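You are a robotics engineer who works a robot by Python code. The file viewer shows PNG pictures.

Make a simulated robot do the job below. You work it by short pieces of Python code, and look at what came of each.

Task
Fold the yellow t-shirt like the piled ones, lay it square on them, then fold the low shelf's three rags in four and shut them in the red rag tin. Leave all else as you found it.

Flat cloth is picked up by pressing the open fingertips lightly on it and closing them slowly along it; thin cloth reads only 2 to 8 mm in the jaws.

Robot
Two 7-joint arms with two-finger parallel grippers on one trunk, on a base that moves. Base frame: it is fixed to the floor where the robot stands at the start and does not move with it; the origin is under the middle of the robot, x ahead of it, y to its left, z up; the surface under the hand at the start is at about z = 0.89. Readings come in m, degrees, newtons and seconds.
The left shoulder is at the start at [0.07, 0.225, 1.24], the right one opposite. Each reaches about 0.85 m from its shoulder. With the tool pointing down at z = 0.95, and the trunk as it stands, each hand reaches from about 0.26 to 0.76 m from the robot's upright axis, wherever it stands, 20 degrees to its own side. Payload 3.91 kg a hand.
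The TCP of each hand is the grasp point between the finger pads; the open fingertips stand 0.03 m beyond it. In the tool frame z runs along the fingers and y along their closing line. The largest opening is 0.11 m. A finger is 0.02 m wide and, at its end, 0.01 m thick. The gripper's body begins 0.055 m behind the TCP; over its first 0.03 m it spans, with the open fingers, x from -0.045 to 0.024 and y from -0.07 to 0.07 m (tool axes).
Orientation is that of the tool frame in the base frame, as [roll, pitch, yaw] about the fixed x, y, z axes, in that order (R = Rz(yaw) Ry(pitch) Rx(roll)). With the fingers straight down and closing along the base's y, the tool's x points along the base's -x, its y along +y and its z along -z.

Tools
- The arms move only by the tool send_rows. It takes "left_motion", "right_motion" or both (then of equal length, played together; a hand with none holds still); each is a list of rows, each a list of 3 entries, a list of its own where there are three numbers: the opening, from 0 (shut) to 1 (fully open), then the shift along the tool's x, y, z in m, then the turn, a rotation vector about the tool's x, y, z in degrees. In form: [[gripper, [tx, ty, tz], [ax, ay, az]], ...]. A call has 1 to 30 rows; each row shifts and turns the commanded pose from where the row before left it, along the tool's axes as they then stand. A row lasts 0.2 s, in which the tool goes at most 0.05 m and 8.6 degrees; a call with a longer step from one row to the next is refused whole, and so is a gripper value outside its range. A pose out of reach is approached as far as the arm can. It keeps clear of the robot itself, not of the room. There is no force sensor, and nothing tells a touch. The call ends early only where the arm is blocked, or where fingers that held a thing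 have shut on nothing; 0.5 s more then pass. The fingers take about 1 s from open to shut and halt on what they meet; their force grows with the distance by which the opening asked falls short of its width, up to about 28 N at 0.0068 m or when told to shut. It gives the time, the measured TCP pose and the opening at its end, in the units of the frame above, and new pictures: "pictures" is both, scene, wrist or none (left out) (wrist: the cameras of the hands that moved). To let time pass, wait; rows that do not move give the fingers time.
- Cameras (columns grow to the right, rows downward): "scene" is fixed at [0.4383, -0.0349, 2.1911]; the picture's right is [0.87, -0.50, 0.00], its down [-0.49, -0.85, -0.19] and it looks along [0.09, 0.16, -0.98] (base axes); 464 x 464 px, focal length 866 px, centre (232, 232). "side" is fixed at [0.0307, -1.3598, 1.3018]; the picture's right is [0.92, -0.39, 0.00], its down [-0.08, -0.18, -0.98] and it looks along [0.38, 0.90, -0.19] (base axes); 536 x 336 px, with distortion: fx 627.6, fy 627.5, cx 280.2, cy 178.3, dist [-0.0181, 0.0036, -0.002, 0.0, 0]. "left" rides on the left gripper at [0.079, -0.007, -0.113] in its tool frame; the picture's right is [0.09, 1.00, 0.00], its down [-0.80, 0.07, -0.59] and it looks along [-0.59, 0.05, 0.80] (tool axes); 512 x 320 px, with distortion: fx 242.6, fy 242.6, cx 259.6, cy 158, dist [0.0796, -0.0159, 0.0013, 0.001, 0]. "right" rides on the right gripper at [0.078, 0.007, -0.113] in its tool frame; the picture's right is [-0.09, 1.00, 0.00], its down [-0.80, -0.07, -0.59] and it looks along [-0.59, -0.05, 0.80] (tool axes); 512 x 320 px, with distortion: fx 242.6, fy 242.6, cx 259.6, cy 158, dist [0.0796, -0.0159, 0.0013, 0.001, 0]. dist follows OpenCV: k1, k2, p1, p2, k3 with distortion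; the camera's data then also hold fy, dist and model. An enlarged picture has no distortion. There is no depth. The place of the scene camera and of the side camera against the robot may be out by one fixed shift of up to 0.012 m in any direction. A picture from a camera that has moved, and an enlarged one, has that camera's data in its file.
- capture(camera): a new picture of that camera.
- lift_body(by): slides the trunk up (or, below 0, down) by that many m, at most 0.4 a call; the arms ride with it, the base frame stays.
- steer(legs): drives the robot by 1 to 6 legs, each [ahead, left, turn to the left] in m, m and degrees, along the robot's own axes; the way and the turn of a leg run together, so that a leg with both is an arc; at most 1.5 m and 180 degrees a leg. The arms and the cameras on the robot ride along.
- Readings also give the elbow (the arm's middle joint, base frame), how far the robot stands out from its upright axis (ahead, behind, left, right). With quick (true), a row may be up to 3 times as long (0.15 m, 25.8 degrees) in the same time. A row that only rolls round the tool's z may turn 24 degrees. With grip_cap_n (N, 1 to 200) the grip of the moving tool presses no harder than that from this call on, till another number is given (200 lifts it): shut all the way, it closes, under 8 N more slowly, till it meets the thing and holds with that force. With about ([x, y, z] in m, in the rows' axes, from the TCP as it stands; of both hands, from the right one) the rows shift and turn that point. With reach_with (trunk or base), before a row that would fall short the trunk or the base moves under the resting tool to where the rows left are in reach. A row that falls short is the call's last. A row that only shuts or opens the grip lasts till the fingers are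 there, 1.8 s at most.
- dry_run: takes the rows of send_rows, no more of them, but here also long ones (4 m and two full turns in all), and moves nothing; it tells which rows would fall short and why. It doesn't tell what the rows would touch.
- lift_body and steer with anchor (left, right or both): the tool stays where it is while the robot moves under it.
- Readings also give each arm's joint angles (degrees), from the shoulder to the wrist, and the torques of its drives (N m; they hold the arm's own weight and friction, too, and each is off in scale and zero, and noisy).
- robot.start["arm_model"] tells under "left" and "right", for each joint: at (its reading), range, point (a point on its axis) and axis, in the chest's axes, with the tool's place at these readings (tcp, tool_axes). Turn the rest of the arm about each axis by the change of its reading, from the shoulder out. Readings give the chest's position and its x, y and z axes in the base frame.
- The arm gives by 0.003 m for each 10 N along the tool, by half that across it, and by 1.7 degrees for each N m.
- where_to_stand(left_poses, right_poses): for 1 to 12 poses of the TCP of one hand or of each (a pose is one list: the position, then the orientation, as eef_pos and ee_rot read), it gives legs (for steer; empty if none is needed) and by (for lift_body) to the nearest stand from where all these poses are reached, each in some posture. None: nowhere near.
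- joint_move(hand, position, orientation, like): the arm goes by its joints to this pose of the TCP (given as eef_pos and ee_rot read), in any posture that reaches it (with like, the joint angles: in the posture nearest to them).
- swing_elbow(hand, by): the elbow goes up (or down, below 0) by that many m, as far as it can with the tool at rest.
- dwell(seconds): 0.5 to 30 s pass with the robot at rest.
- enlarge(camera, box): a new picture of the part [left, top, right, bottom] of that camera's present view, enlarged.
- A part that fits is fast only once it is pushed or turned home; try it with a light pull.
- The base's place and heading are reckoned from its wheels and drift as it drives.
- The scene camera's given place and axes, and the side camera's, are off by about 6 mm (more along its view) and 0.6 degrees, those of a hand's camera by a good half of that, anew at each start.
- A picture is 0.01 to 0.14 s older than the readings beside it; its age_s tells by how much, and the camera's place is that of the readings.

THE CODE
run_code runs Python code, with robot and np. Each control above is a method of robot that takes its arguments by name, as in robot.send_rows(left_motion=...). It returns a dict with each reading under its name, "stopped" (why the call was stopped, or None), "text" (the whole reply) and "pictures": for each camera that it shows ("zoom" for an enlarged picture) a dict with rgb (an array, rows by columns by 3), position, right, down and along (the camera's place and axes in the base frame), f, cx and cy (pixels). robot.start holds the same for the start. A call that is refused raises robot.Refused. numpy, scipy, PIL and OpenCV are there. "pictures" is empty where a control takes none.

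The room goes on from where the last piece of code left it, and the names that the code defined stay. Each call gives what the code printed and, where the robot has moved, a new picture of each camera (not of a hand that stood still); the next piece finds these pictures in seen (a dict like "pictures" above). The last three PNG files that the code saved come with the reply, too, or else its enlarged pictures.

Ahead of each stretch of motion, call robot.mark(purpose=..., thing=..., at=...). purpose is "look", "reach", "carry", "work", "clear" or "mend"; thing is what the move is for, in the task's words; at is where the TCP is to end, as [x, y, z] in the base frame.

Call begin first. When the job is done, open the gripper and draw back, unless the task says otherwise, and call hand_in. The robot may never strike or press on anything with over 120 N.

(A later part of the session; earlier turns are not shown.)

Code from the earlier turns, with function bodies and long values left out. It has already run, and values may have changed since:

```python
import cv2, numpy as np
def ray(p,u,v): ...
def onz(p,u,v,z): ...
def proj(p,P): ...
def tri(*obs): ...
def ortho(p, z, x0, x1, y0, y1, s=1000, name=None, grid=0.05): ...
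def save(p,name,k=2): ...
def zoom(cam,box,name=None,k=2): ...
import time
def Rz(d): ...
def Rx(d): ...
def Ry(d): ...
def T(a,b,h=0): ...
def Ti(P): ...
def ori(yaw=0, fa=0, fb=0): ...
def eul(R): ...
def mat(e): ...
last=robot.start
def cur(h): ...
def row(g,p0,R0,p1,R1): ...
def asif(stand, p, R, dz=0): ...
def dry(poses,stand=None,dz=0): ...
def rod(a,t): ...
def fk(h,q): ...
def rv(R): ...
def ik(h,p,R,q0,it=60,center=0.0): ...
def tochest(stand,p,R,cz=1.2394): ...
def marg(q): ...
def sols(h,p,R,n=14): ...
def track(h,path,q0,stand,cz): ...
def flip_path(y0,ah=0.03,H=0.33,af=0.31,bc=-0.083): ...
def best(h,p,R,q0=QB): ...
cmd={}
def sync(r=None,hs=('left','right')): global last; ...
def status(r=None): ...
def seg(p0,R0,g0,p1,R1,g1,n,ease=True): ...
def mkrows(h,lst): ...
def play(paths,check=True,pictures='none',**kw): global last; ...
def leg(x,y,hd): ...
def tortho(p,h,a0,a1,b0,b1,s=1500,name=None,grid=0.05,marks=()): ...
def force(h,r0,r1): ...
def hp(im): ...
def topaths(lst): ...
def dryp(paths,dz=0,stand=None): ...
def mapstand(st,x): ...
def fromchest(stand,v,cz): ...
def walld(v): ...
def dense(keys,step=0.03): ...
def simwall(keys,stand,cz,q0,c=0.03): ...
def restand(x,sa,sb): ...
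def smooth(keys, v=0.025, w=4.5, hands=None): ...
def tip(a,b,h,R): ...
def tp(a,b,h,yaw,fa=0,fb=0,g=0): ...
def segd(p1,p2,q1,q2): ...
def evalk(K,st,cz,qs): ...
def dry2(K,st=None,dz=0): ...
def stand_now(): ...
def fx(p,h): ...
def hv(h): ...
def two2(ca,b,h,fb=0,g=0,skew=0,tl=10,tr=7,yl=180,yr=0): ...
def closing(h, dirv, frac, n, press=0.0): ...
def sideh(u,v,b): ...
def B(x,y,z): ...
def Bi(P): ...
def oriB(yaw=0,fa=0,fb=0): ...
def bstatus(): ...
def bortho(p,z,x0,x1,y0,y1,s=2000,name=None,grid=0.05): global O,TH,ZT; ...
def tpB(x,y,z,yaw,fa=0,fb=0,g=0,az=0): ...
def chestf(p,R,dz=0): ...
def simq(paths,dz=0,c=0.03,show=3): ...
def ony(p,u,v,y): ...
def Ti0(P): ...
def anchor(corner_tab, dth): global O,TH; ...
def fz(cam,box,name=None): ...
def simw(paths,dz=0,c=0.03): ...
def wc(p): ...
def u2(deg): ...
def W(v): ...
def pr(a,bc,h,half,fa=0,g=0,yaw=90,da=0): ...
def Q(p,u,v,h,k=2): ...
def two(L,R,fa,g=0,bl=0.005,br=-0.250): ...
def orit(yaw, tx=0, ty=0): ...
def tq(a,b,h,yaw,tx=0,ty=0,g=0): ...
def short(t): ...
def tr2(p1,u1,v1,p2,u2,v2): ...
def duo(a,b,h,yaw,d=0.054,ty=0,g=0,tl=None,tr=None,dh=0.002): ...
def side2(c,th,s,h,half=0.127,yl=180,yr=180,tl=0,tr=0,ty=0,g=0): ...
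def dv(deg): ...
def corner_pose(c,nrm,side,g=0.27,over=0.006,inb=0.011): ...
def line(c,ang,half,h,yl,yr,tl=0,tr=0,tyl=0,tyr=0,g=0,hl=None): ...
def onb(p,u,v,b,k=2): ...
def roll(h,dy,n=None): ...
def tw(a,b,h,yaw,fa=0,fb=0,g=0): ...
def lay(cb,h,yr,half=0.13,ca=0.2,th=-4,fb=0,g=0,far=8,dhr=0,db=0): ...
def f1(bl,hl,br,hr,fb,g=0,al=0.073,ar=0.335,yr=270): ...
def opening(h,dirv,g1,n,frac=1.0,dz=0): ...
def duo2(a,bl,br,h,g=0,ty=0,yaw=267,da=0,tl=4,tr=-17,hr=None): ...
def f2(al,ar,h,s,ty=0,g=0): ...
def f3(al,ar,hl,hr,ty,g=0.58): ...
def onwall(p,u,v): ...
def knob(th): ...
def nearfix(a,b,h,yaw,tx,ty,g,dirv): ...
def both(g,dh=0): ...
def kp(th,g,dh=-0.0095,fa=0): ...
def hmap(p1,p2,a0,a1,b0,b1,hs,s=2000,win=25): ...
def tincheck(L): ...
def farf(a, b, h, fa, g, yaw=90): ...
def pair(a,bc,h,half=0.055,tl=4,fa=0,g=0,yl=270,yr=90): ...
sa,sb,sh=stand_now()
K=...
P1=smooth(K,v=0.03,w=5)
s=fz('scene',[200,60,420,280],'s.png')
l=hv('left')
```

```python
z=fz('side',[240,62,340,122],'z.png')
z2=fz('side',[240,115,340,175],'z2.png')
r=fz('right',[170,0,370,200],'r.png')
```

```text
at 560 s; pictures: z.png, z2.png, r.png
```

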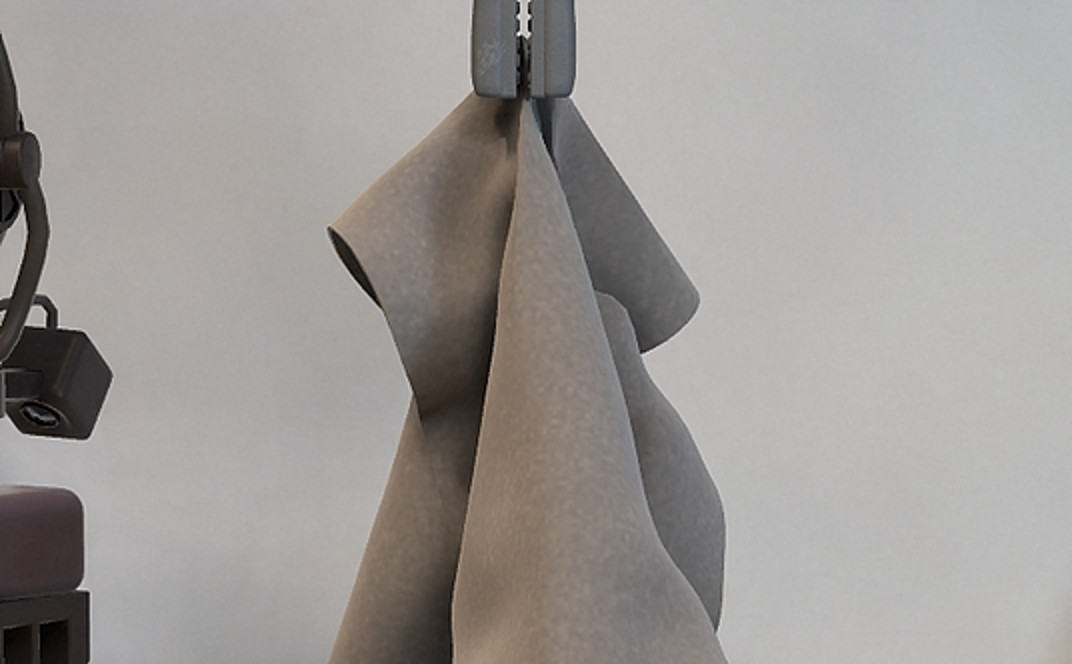

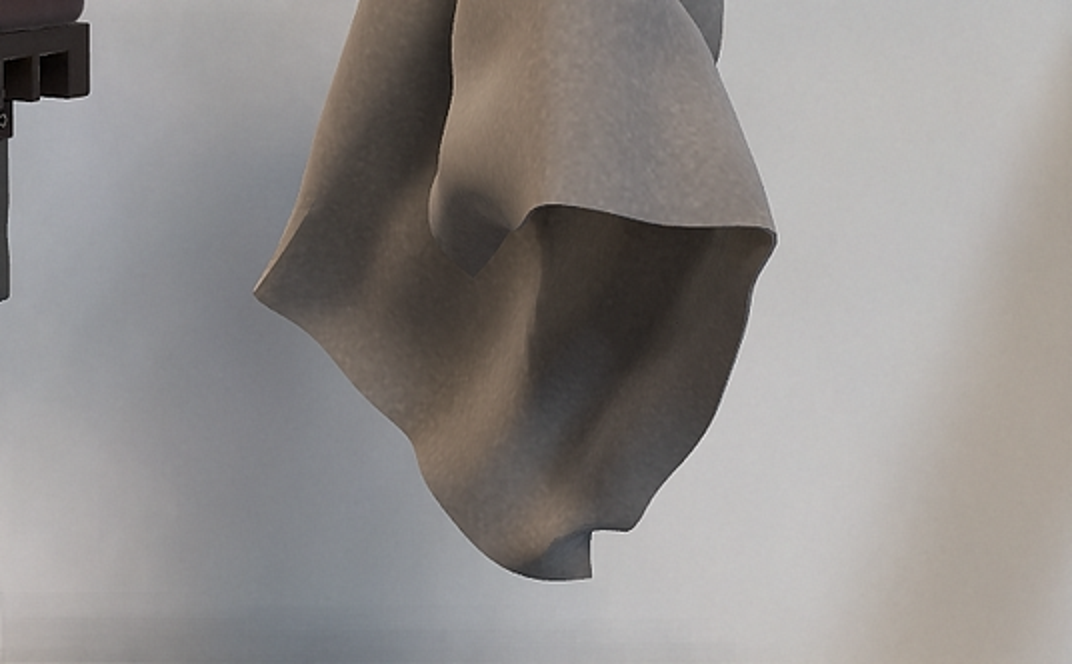

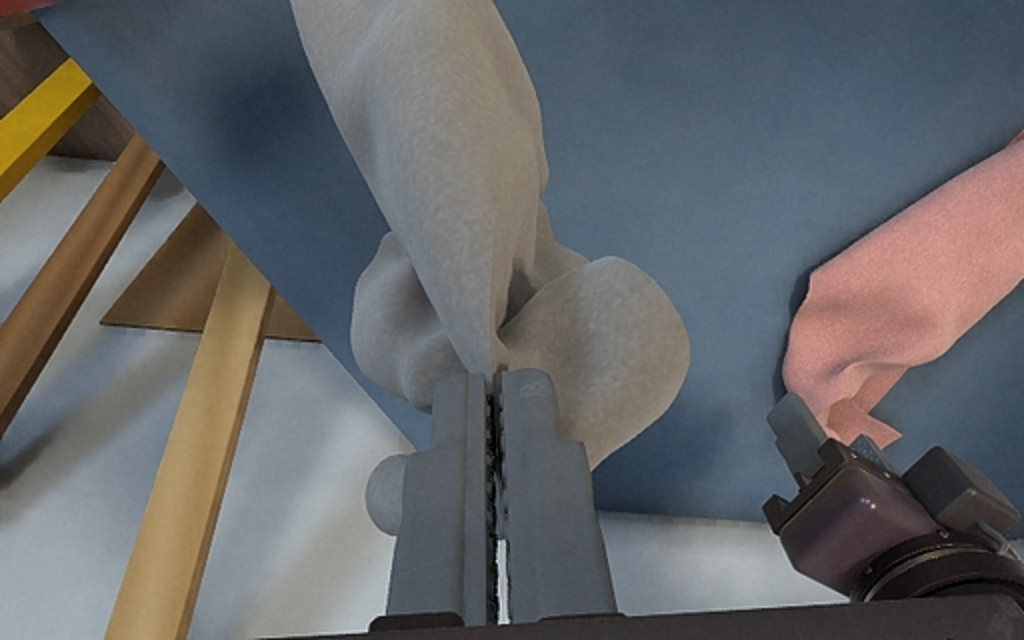

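```python
print('C2',tr2(z2,255,293,s,277,297))
for bb in (-0.12,-0.15,-0.18,-0.21,-0.24):
    print(bb,'C3',onb(z2,590,577,bb),'C4',onb(z2,475,275,bb),'lobe',onb(z2,775,238,bb))
print('lobe',tr2(z2,545,207,s,590,705))
```

```text
C2 (array([ 0.292, -0.073,  0.176]), [0.0057, 0.0057])
-0.12 C3 [ 0.371 -0.12   0.102] C4 [ 0.337 -0.12   0.184] lobe [ 0.427 -0.12   0.188]
-0.15 C3 [ 0.354 -0.15   0.109] C4 [ 0.32  -0.15   0.188] lobe [ 0.408 -0.15   0.192]
-0.18 C3 [ 0.336 -0.18   0.115] C4 [ 0.303 -0.18   0.193] lobe [ 0.39  -0.18   0.197]
-0.21 C3 [ 0.319 -0.21   0.121] C4 [ 0.287 -0.21   0.197] lobe [ 0.371 -0.21   0.201]
-0.24 C3 [ 0.302 -0.24   0.127] C4 [ 0.27  -0.24   0.202] lobe [ 0.353 -0.24   0.206]
lobe (array([ 0.283, -0.241,  0.217]), [0.0043, 0.0043])
at 560 s; pictures: none, as the robot has not moved
```

```python
def airp(C,hd,tilt,back,g,up=0.0):
    R=orit(hd+180,-tilt,0);return (tip(C[0],C[1],C[2]+up,R)-R[:,2]*back,R,g)
C4=np.array([0.29,-0.205,0.196])
for tilt in (45,60,75):
    K=[{'left':tq(0.21,-0.02,0.17,180,-tilt*0.4,0,0.45)},{'left':airp(C4,-30,tilt,0.07,0.45,0.008)},{'left':airp(C4,-30,tilt,-0.015,0.45,0.008)}]
    print(tilt,short(dry2(K)));simw(smooth(K,v=0.03,w=6))
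```

```text
45 every row is in reach
left err 0.000 marg 15 elbow-wall 0.131 wrist-wall 0.175 cam-wall 0.091 [  93.   14. -117.  111.  -29.  -37.  -55.]
60 every row is in reach
left err 0.000 marg 10 elbow-wall 0.128 wrist-wall 0.175 cam-wall 0.092 [  89.   17. -128.  113.    9.  -47.  -81.]
75 every row is in reach
left err 0.000 marg 1 elbow-wall 0.123 wrist-wall 0.175 cam-wall 0.091 [  70.   21. -128.  108.   45.  -39. -117.]
at 560 s; pictures: scene, side
```

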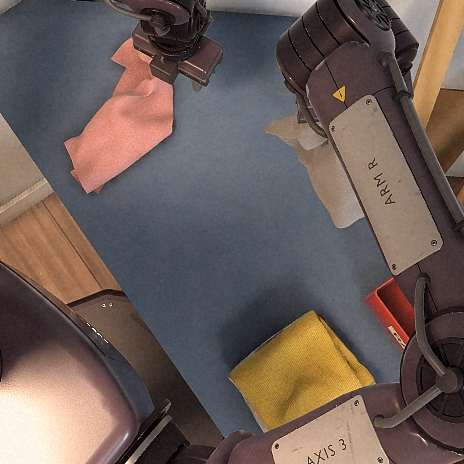

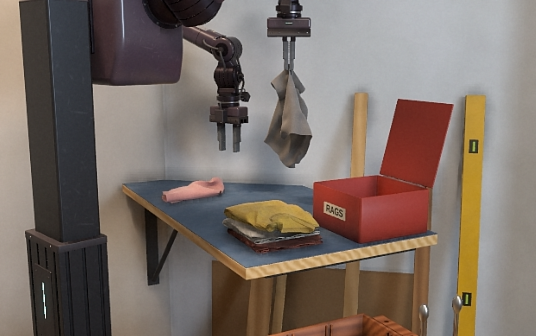

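```python
robot.mark(purpose='reach',thing='grey rag',at=T(*C4).round(3).tolist())
K=[{'left':tq(0.205,-0.03,0.18,178,-25,0,0.42)},{'left':airp(C4,-30,60,0.075,0.42,0.0)}]
print(play(smooth(K,v=0.03,w=6)));status()
l=hv('left');save(l,'l.png')
z2=fz('side',[240,115,340,175],'z2.png')
```

```text
True
t 564.1 stopped None base [0.2146, 0.0771, 19.2] chest z 1.4165
  left tab [ 0.212 -0.159  0.248] rot [-179.9, -60.3, -26.8] gap 0.0468 lag [ 0.6  0.9 -0.3] q [  96   26 -137  131   19  -53  -88] elb [0.43, 0.51, 1.432]
  right tab [ 0.32 -0.16  0.4 ] rot [179.9, -0.1, -117.1] gap 0.002 lag [-0.5  0.2  0.3] q [ 134   20 -122   98  -70   38  119] elb [0.582, -0.127, 1.607]
at 564 s; pictures: scene, left, side, l.png, z2.png
```

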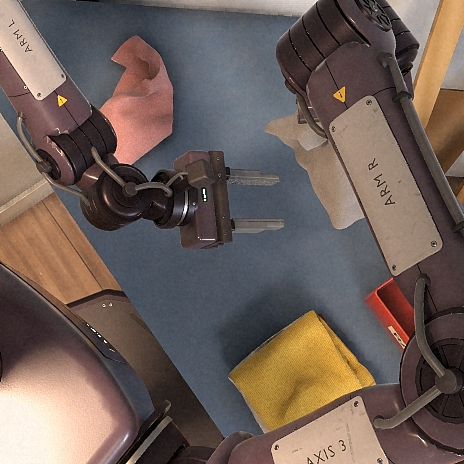

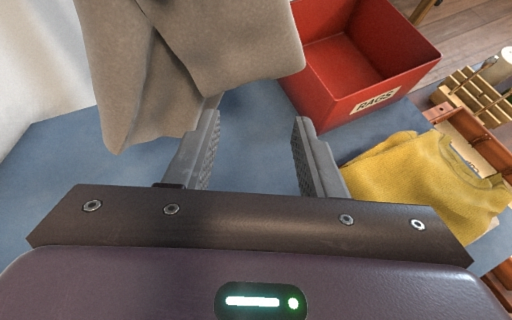

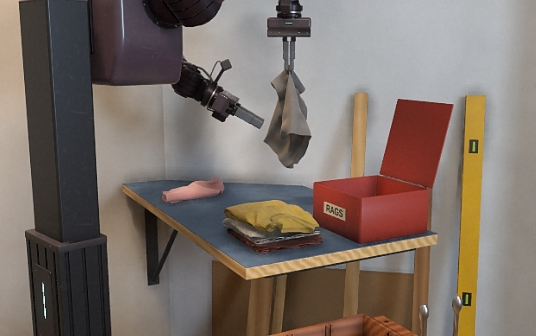

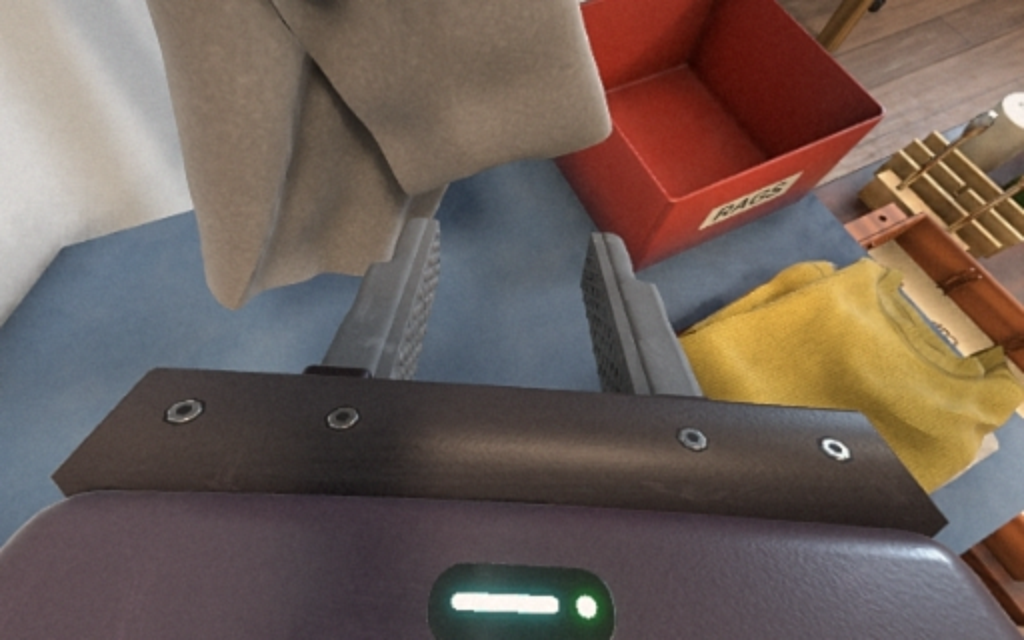

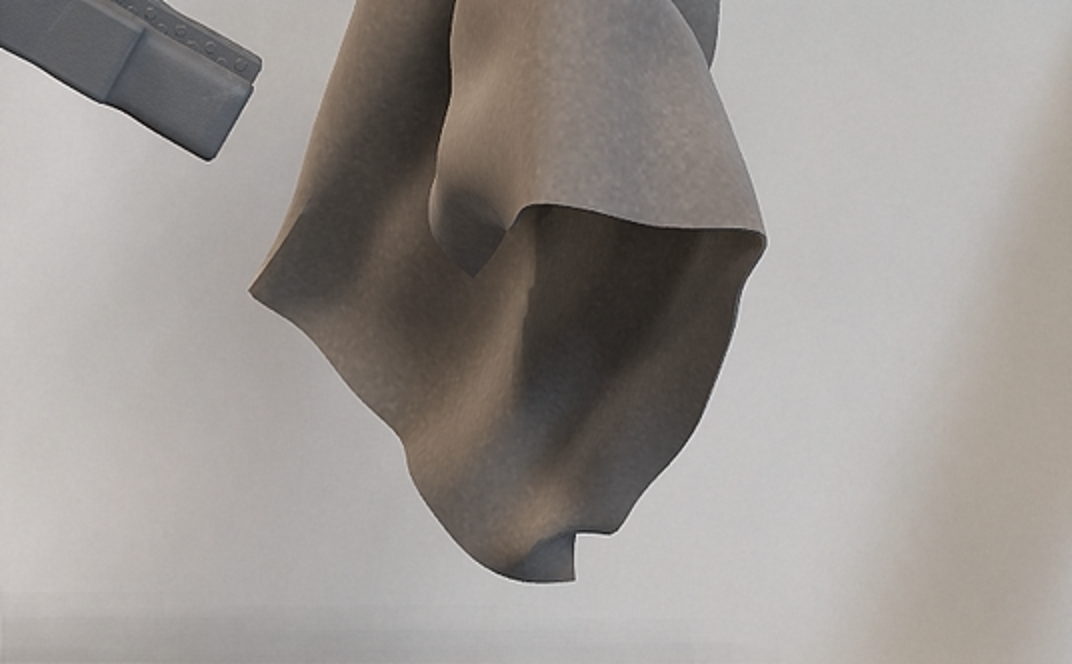

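```python
zl=fz('left',[120,0,330,131],'zl.png')
print('C4',tr2(l,408,194,z2,474,277))
print('lobe',tr2(l,608,133,z2,535,205))
print('upedge',tr2(l,372,133,z2,430,200))
print('left lobe',tr2(l,232,308,z2,250,292))
# check of the side camera against the near fingertip's lower corner
p,R=cur('left');
for sx in (-1,1):
  for sy in (-1,1):
    X=p+R@np.array([sx*0.009,sy*(0.0234+0.008),0.03]);print(sx,sy,Ti(X).round(3),(proj(z2,X[None])[0]*2).round(),(proj(l,X[None])[0]*2).round())
```

```text
C4 (array([ 0.311, -0.159,  0.186]), [0.0048, 0.0048])
lobe (array([ 0.282, -0.243,  0.216]), [0.0034, 0.0034])
upedge (array([ 0.313, -0.148,  0.211]), [0.0056, 0.0056])
left lobe (array([ 0.293, -0.071,  0.174]), [0.0042, 0.0042])
-1 -1 [ 0.246 -0.142  0.226] [196. 140.] [420. 265.]
-1 1 [ 0.215 -0.197  0.225] [182. 170.] [602. 279.]
1 -1 [ 0.254 -0.147  0.241] [232.  76.] [418. 216.]
1 1 [ 0.223 -0.201  0.241] [219. 104.] [613. 232.]
at 564 s; pictures: zl.png
```

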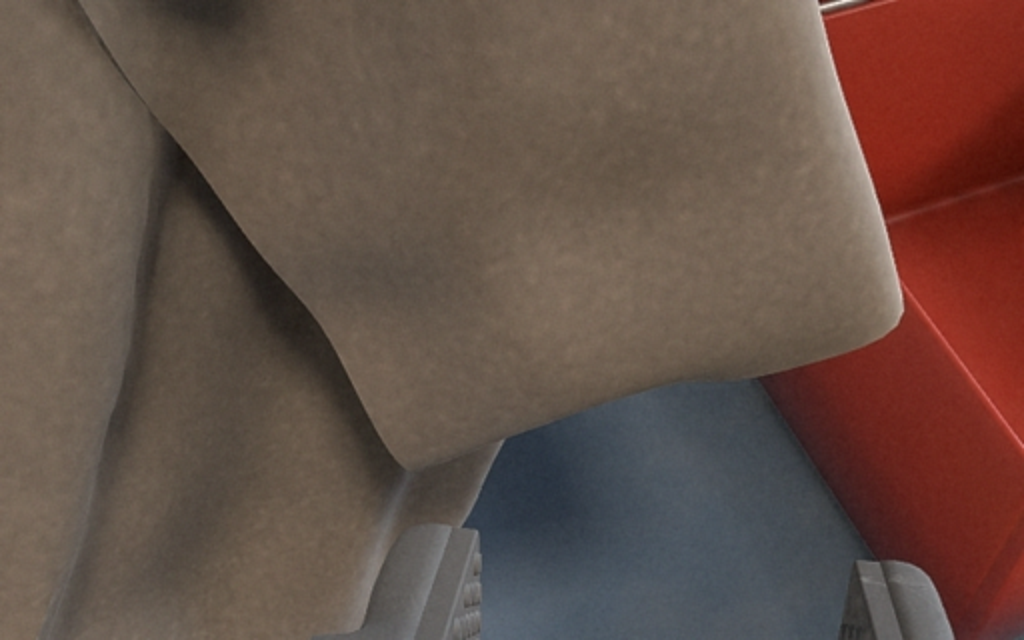

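```python
zl=fz('left',[50,20,270,160],'zl.png')
zs=fz('side',[255,105,315,165],'zs.png')
s=fz('scene',[250,95,350,195],'s.png')
```

```text
at 564 s; pictures: zl.png, zs.png, s.png
```

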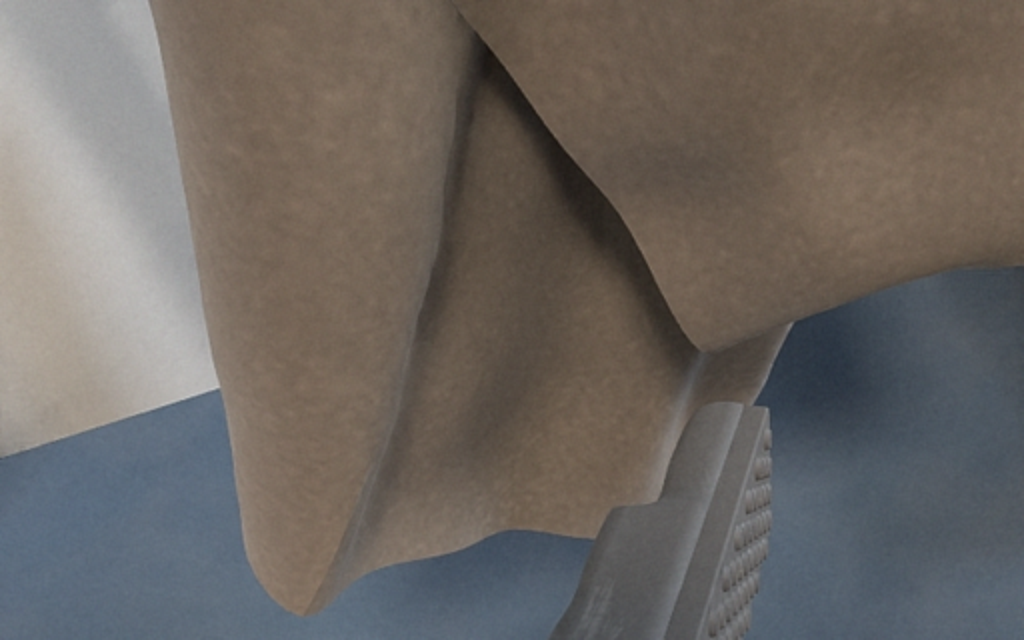

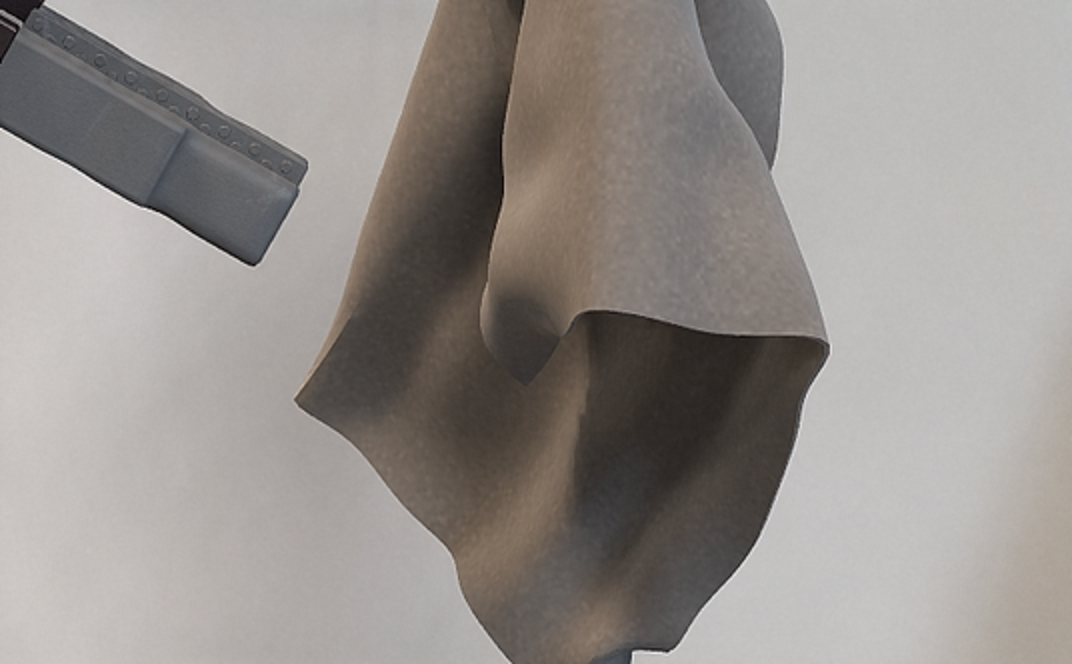

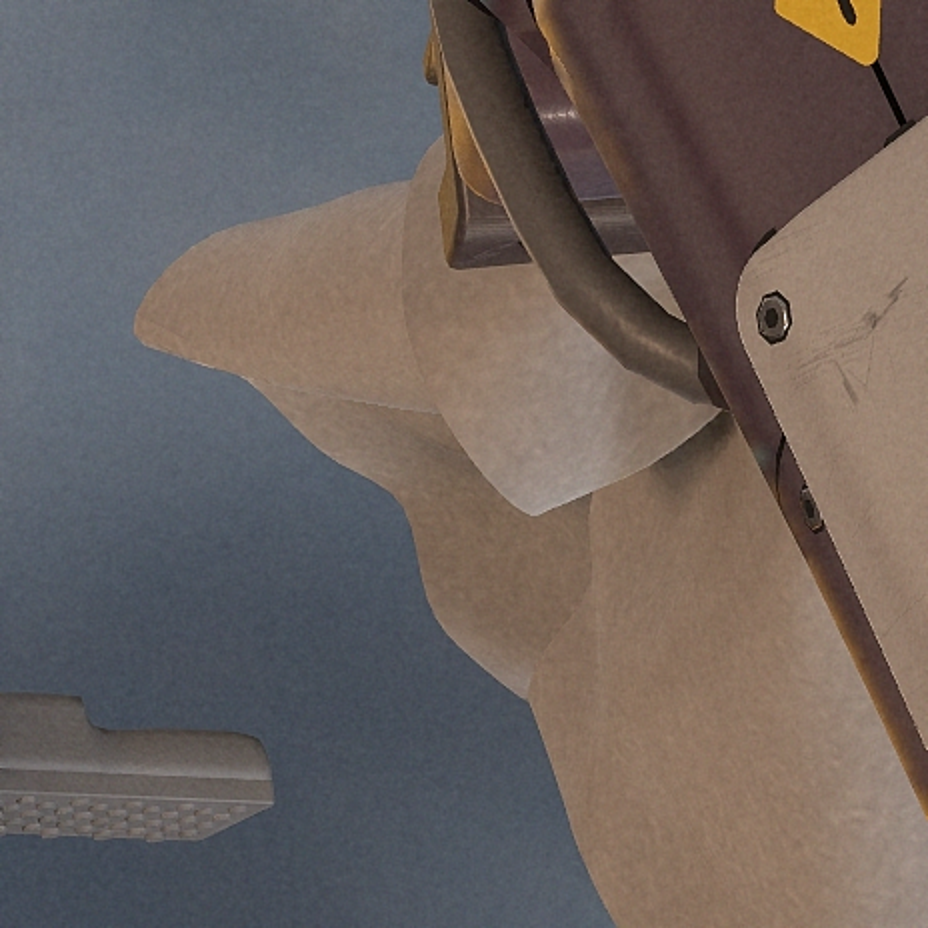

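```python
F_=np.array([0.265,-0.057,0.178])
robot.mark(purpose='reach',thing='grey rag',at=T(*F_).round(3).tolist())
K=[{'left':airp((0.27,-0.13,0.19),-35,60,0.10,0.45),'right':tp(0.33,-0.14,0.37,72)},{'left':airp(F_,-40,60,0.055,0.5),'right':tp(0.34,-0.12,0.37,90)}]
print(short(dry2(K)));P=smooth(K,v=0.02,w=4);simw(P)
print(play(P));status()
l=hv('left');save(l,'l.png')
z2=fz('side',[220,110,320,172],'z2.png')
s=fz('scene',[190,60,340,210],'s.png')
```

```text
every row is in reach
left err 0.000 marg 4 elbow-wall 0.050 wrist-wall 0.254 cam-wall 0.254 [  87.   68. -130.  128.    7.   -9. -114.]
right err 0.000 marg 15 elbow-wall 0.547 wrist-wall 0.251 cam-wall 0.324 [ 134.    9. -129.   87.  -62.   45.   90.]
STOPPED stopped in row 8 (left hand): the arm was blocked; the commanded pose is now the measured one
False
t 566.0 stopped stopped in row 8 (left hand): the arm was blocked; the commanded pose is now the measured one base [0.2146, 0.0771, 19.2] chest z 1.4173
  left tab [ 0.177 -0.072  0.255] rot [179.7, -60.1, -31.0] gap 0.0499 lag [0. 0. 0.] q [  89   60 -135  140   16  -31 -113] elb [0.279, 0.601, 1.402]
  right tab [ 0.328 -0.14   0.401] rot [179.8, -0.1, -105.7] gap 0.002 lag [0. 0. 0.] q [ 133   15 -124   93  -67   40  108] elb [0.58, -0.105, 1.61]
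at 567 s; pictures: scene, right, left, side, l.png, z2.png, s.png
```

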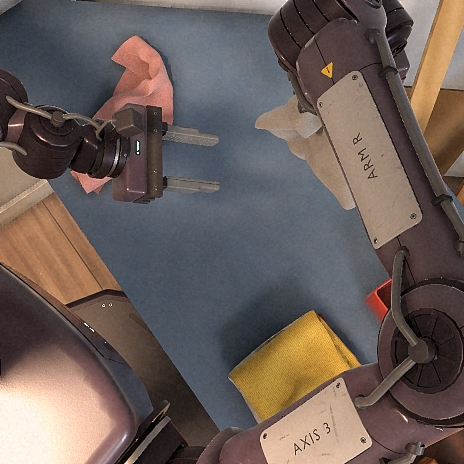

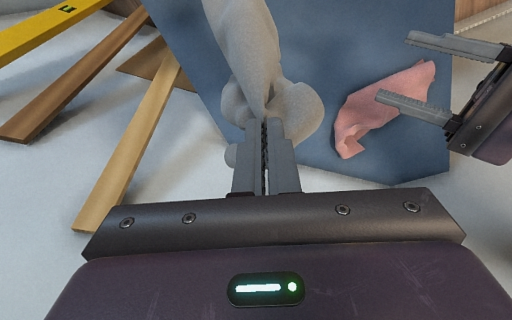

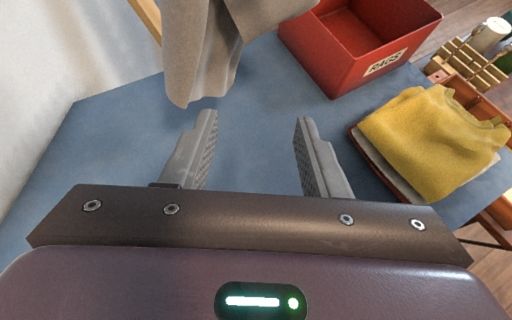

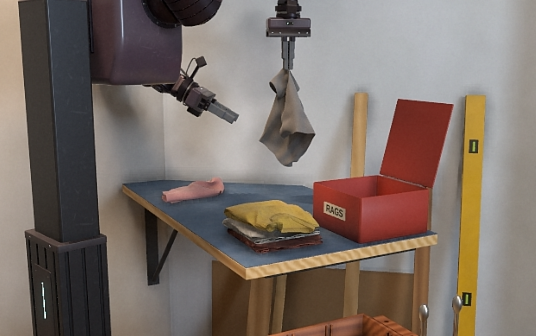

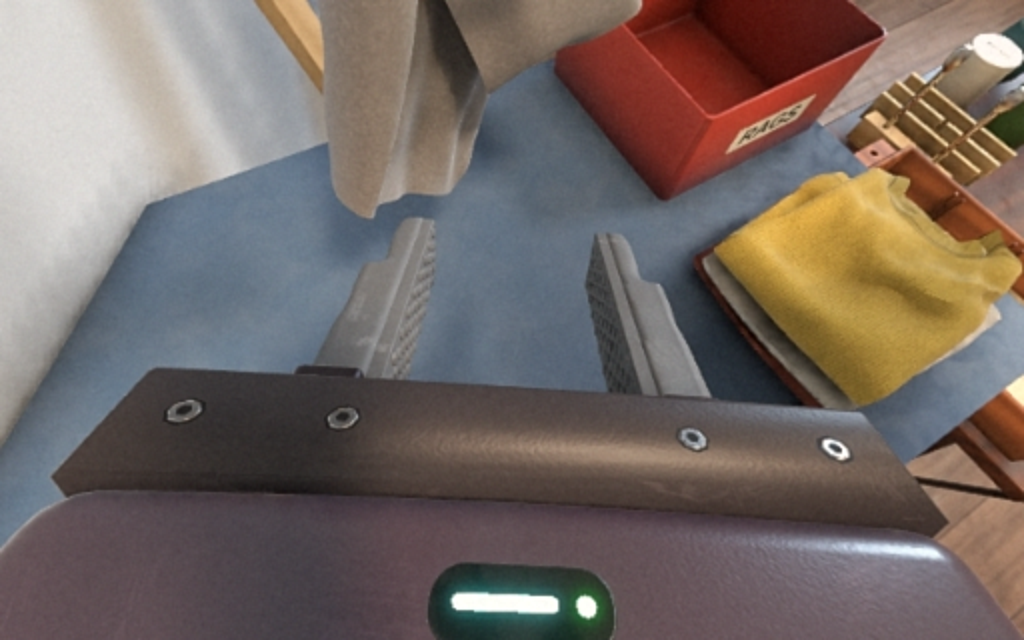

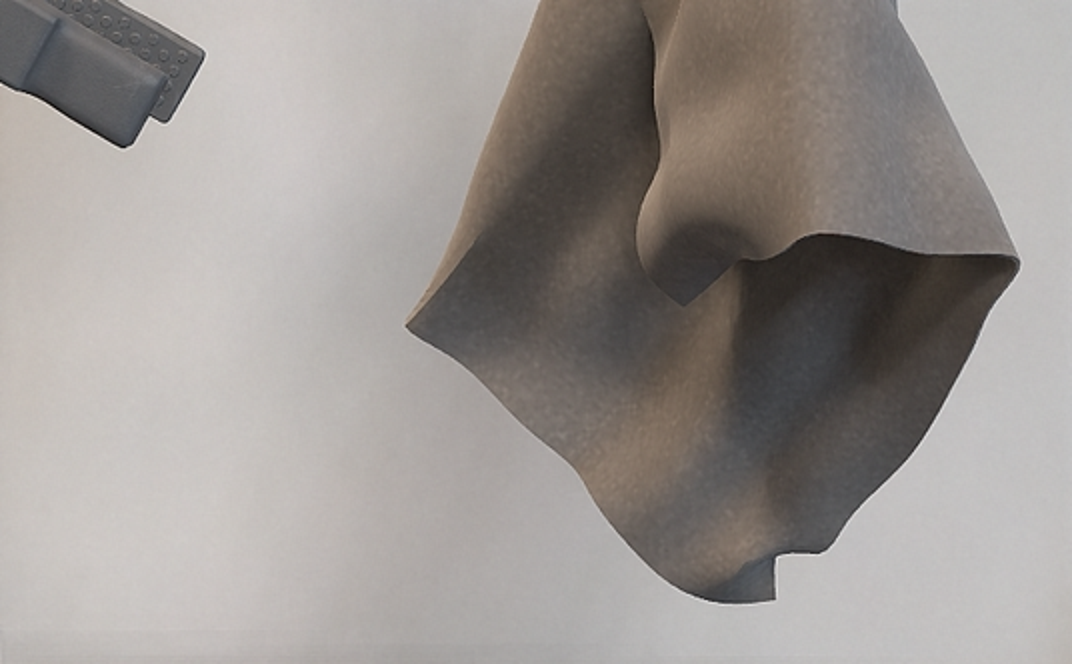

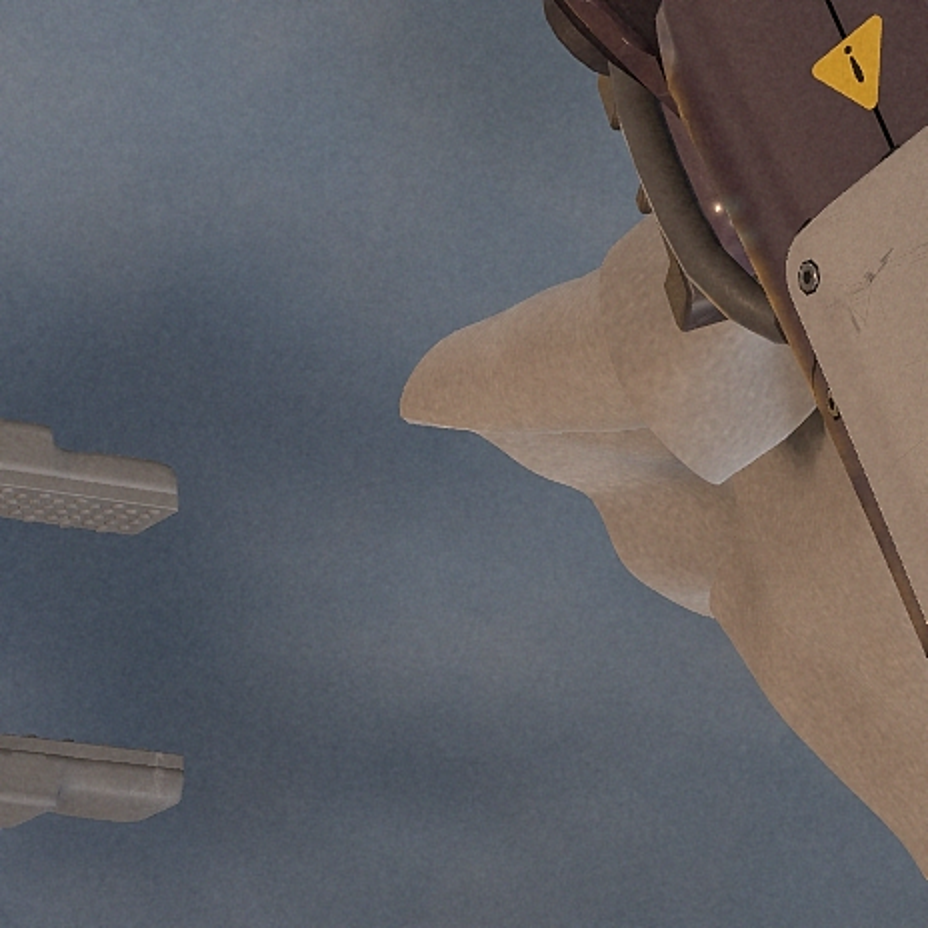

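```python
print('elbow now',Ti(last['left_elbow']).round(3),walld(Ti(last['left_elbow'])))
def wallmin(paths,c=0.03):
    C=np.array(last['chest axes']).T;c0=np.array(last['chest position']);m=[1,1]
    for h,l in paths.items():
        q=np.array(last[h+'_joint angles'])
        for p,R,g in l:
            q,e,pts=ik(h,*chestf(p,R,0),q,it=10,center=c)
            m[0]=min(m[0],walld(Ti(c0+C@pts[3])));m[1]=min(m[1],walld(Ti(c0+C@pts[5])),walld(Ti(p-R[:,2]*.06)),walld(Ti(p+R@np.array([.095,0,-.13])))+0.05)
    return m
def go(paths,lim=0.085,**kw):
    m=wallmin(paths)
    if m[0]<lim or m[1]<0.075:print('WALL',np.round(m,3));return False
    return play(paths,**kw)
print(tr2(l,372,216,s,402,415),tr2(l,372,216,z2,406-30,325+14))
print(last['text'][:300])
for Fc,hd,tilt in [((0.27,-0.12,0.178),-35,60),((0.29,-0.11,0.178),-35,60),((0.29,-0.11,0.178),-35,50),((0.30,-0.10,0.178),-40,50),((0.28,-0.09,0.178),-40,45)]:
    K=[{'left':airp(Fc,hd,tilt,0.05,0.5)},{'left':airp(Fc,hd,tilt,-0.02,0.5)}]
    print(Fc,hd,tilt,short(dry2(K)));P=smooth(K,v=0.02,w=4);simw(P);simw({'left':P['left'][:2]});print([round(wallmin({'left':P['left'][:i+1]})[0],3) for i in (0,)])
```

```text
elbow now [-0.077  0.318  0.512] 0.06010570779872115
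(array([ 0.276, -0.06 ,  0.18 ]), [0.0003, 0.0003]) (array([ 0.278, -0.06 ,  0.175]), [0.001, 0.001])
t: 566.0
left_eef_pos: [0.5547, 0.2256, 1.1451]
left_ee_rot: [179.7, -60.1, -31.0]
left_finger_gap: 0.0499
left_joint angles: [89.4, 59.7, -135.4, 139.7, 16.4, -31.3, -113.3]
left_joint torques: [8.97, -0.84, 6.35, 5.46, 1.59, 0.31, -0.05]
left_elbow: [0.279, 0.601, 1.402]
right_eef_pos: [0.7085, 0.
(0.27, -0.12, 0.178) -35 60 every row is in reach
left err 0.000 marg 6 elbow-wall 0.061 wrist-wall 0.302 cam-wall 0.304 [  74.   41. -121.  116.   13.  -29. -107.]
left err 0.000 marg 6 elbow-wall 0.061 wrist-wall 0.318 cam-wall 0.319 [  85.   57. -131.  135.   16.  -29. -113.]
[np.float64(0.061)]
(0.29, -0.11, 0.178) -35 60 every row is in reach
left err 0.000 marg 6 elbow-wall 0.061 wrist-wall 0.280 cam-wall 0.281 [  75.   41. -120.  113.   11.  -26. -105.]
left err 0.000 marg 6 elbow-wall 0.061 wrist-wall 0.312 cam-wall 0.313 [  86.   58. -131.  135.   14.  -29. -111.]
[np.float64(0.061)]
(0.29, -0.11, 0.178) -35 50 every row is in reach
left err 0.000 marg 5 elbow-wall 0.062 wrist-wall 0.279 cam-wall 0.278 [  83.   37. -119.  113.   -7.  -28.  -90.]
left err 0.000 marg 5 elbow-wall 0.062 wrist-wall 0.312 cam-wall 0.313 [  90.   57. -129.  135.    5.  -31. -103.]
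[np.float64(0.062)]
(0.3, -0.1, 0.178) -40 50 every row is in reach
left err 0.000 marg 6 elbow-wall 0.060 wrist-wall 0.257 cam-wall 0.256 [  84.   39. -119.  110.   -8.  -20.  -94.]
left err 0.000 marg 6 elbow-wall 0.060 wrist-wall 0.304 cam-wall 0.305 [  91.   59. -130.  135.    5.  -27. -105.]
[np.float64(0.06)]
(0.28, -0.09, 0.178) -40 45 every row is in reach
left err 0.000 marg 5 elbow-wall 0.059 wrist-wall 0.263 cam-wall 0.263 [  87.   40. -119.  114.  -15.  -21.  -90.]
left err 0.000 marg 5 elbow-wall 0.059 wrist-wall 0.306 cam-wall 0.307 [  93.   60. -130.  137.    2.  -28. -103.]
[np.float64(0.059)]
at 568 s; pictures: scene, side
```

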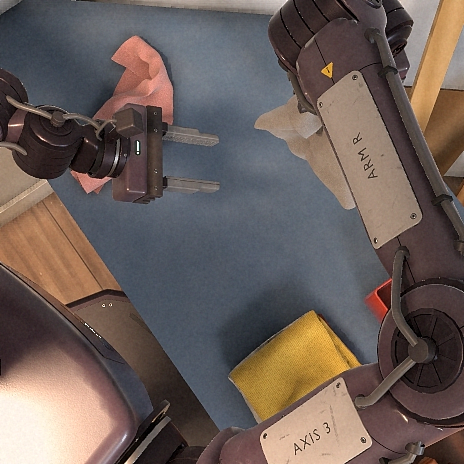

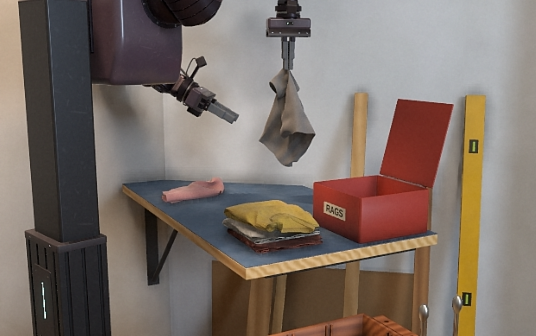

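```python
def elbrows(paths,h='left',c=0.03):
    C=np.array(last['chest axes']).T;c0=np.array(last['chest position']);q=np.array(last[h+'_joint angles']);o=[]
    for p,R,g in paths[h]:
        q,e,pts=ik(h,*chestf(p,R,0),q,it=10,center=c);o.append(round(float(walld(Ti(c0+C@pts[3]))),3))
    return o
print(Ti(cmd['left'][0]+0.03*cmd['left'][1][:,2]))
Fc=np.array([0.30,-0.125,0.181])
for cc in (0.0,0.03):
    K=[{'left':airp(Fc,-38,55,0.05,0.5)},{'left':airp(Fc,-38,55,-0.02,0.5)}]
    print(elbrows(smooth(K,v=0.02,w=4),c=cc))
```

```text
[ 0.199 -0.087  0.24 ]
[0.062, 0.068, 0.075, 0.084, 0.093, 0.103, 0.115, 0.126, 0.132]
[0.061, 0.066, 0.072, 0.08, 0.088, 0.097, 0.108, 0.118, 0.123]
at 568 s; pictures: none, as the robot has not moved
```

```python
Fc=np.array([0.293,-0.128,0.19])
robot.mark(purpose='reach',thing='grey rag',at=T(*Fc).round(3).tolist())
K=[{'left':airp(Fc,-38,55,0.04,0.5),'right':tp(0.364,-0.184,0.37,90)}]
P=smooth(K,v=0.016,w=4);print(elbrows(P))
print(go(P,lim=0.059));status()
l=hv('left');save(l,'l.png')
z2=fz('side',[240,110,340,172],'z2.png')
s=fz('scene',[230,90,380,240],'s.png')
```

```text
[0.061, 0.064, 0.069, 0.074, 0.08, 0.085, 0.087]
True
t 569.5 stopped None base [0.2146, 0.0771, 19.2] chest z 1.4169
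  left tab [ 0.248 -0.094  0.23 ] rot [-179.7, -55.0, -35.0] gap 0.055 lag [ 0.4 -1.  -0.2] q [  86   48 -120  125   -3  -28  -97] elb [0.34, 0.578, 1.392]
  right tab [ 0.364 -0.184  0.4  ] rot [-179.9, 0.2, -86.8] gap 0.002 lag [ 0.2 -0.2  0.1] q [ 134   20 -129   92  -67   40   81] elb [0.581, -0.128, 1.609]
at 570 s; pictures: scene, right, left, side, l.png, z2.png, s.png
```

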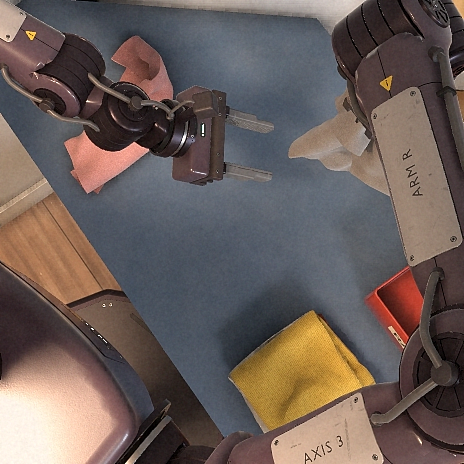

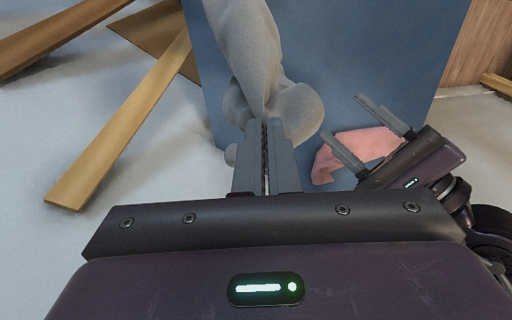

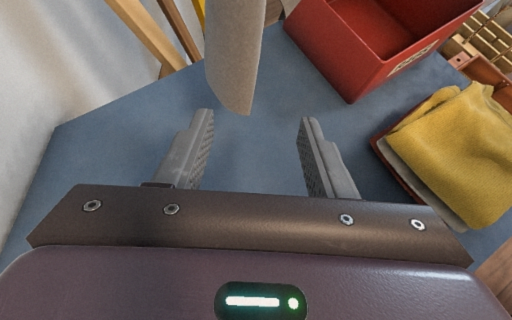

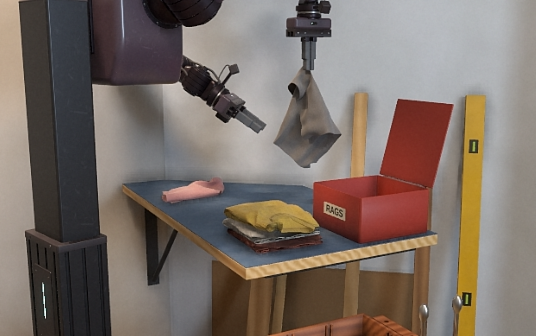

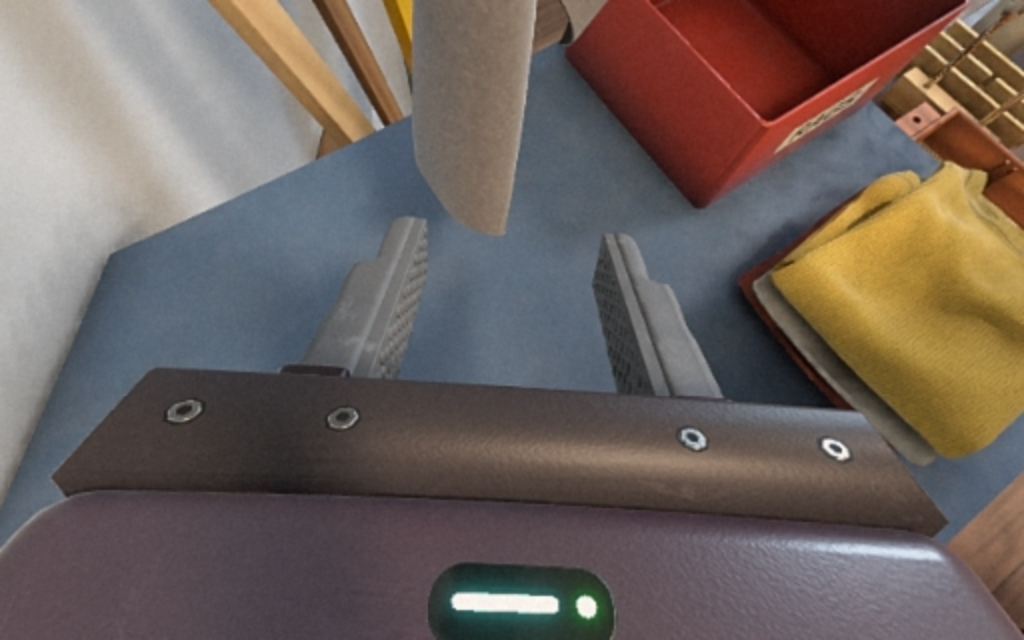

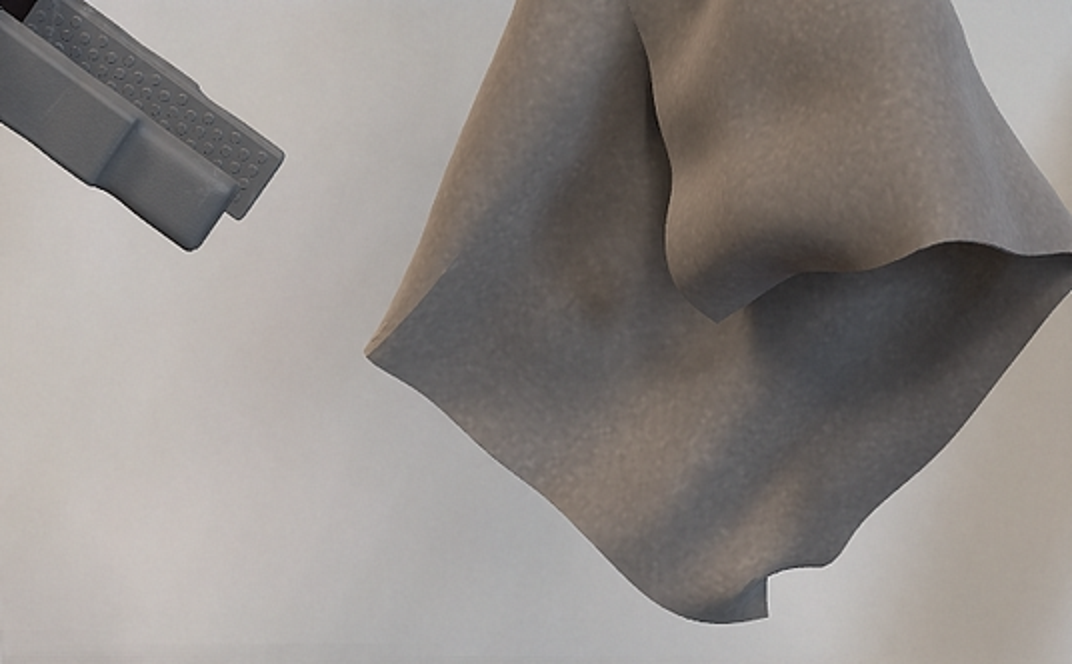

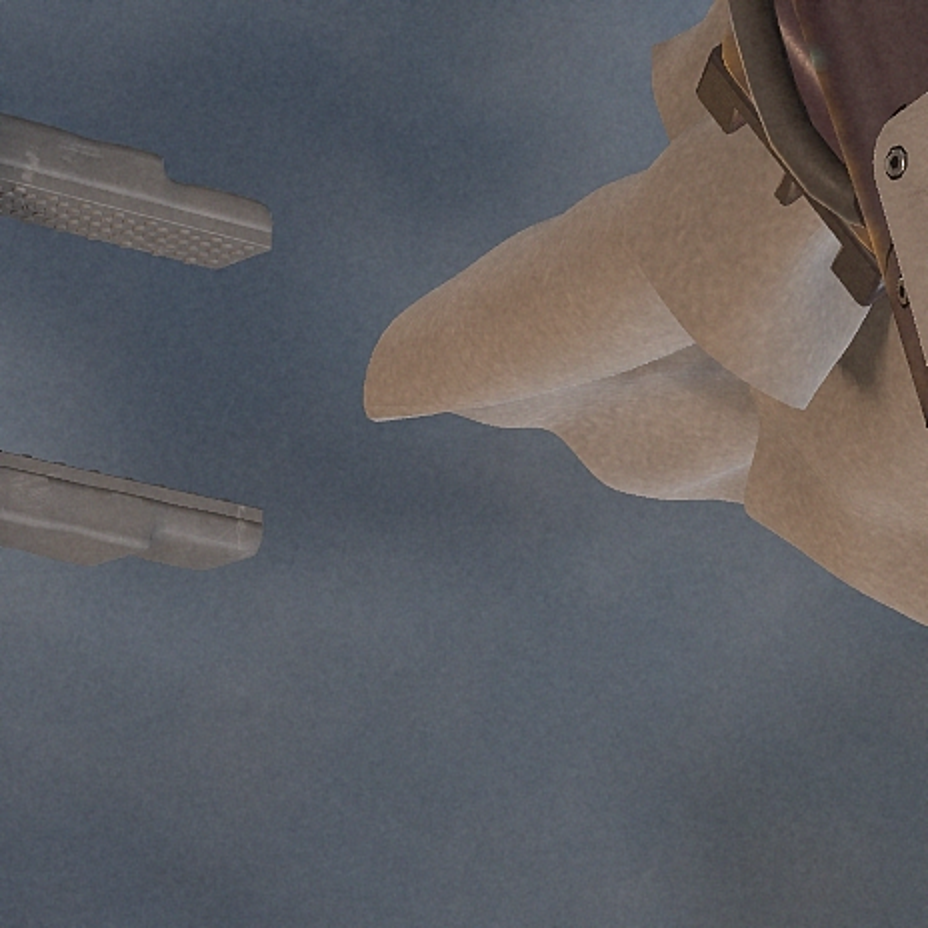

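```python
time.sleep(2)
l=hv('left');save(l,'l.png')
s=fz('scene',[230,90,380,240],'s.png')
z2=fz('side',[240,110,340,172],'z2.png')
```

```text
at 571 s; pictures: l.png, s.png, z2.png
```

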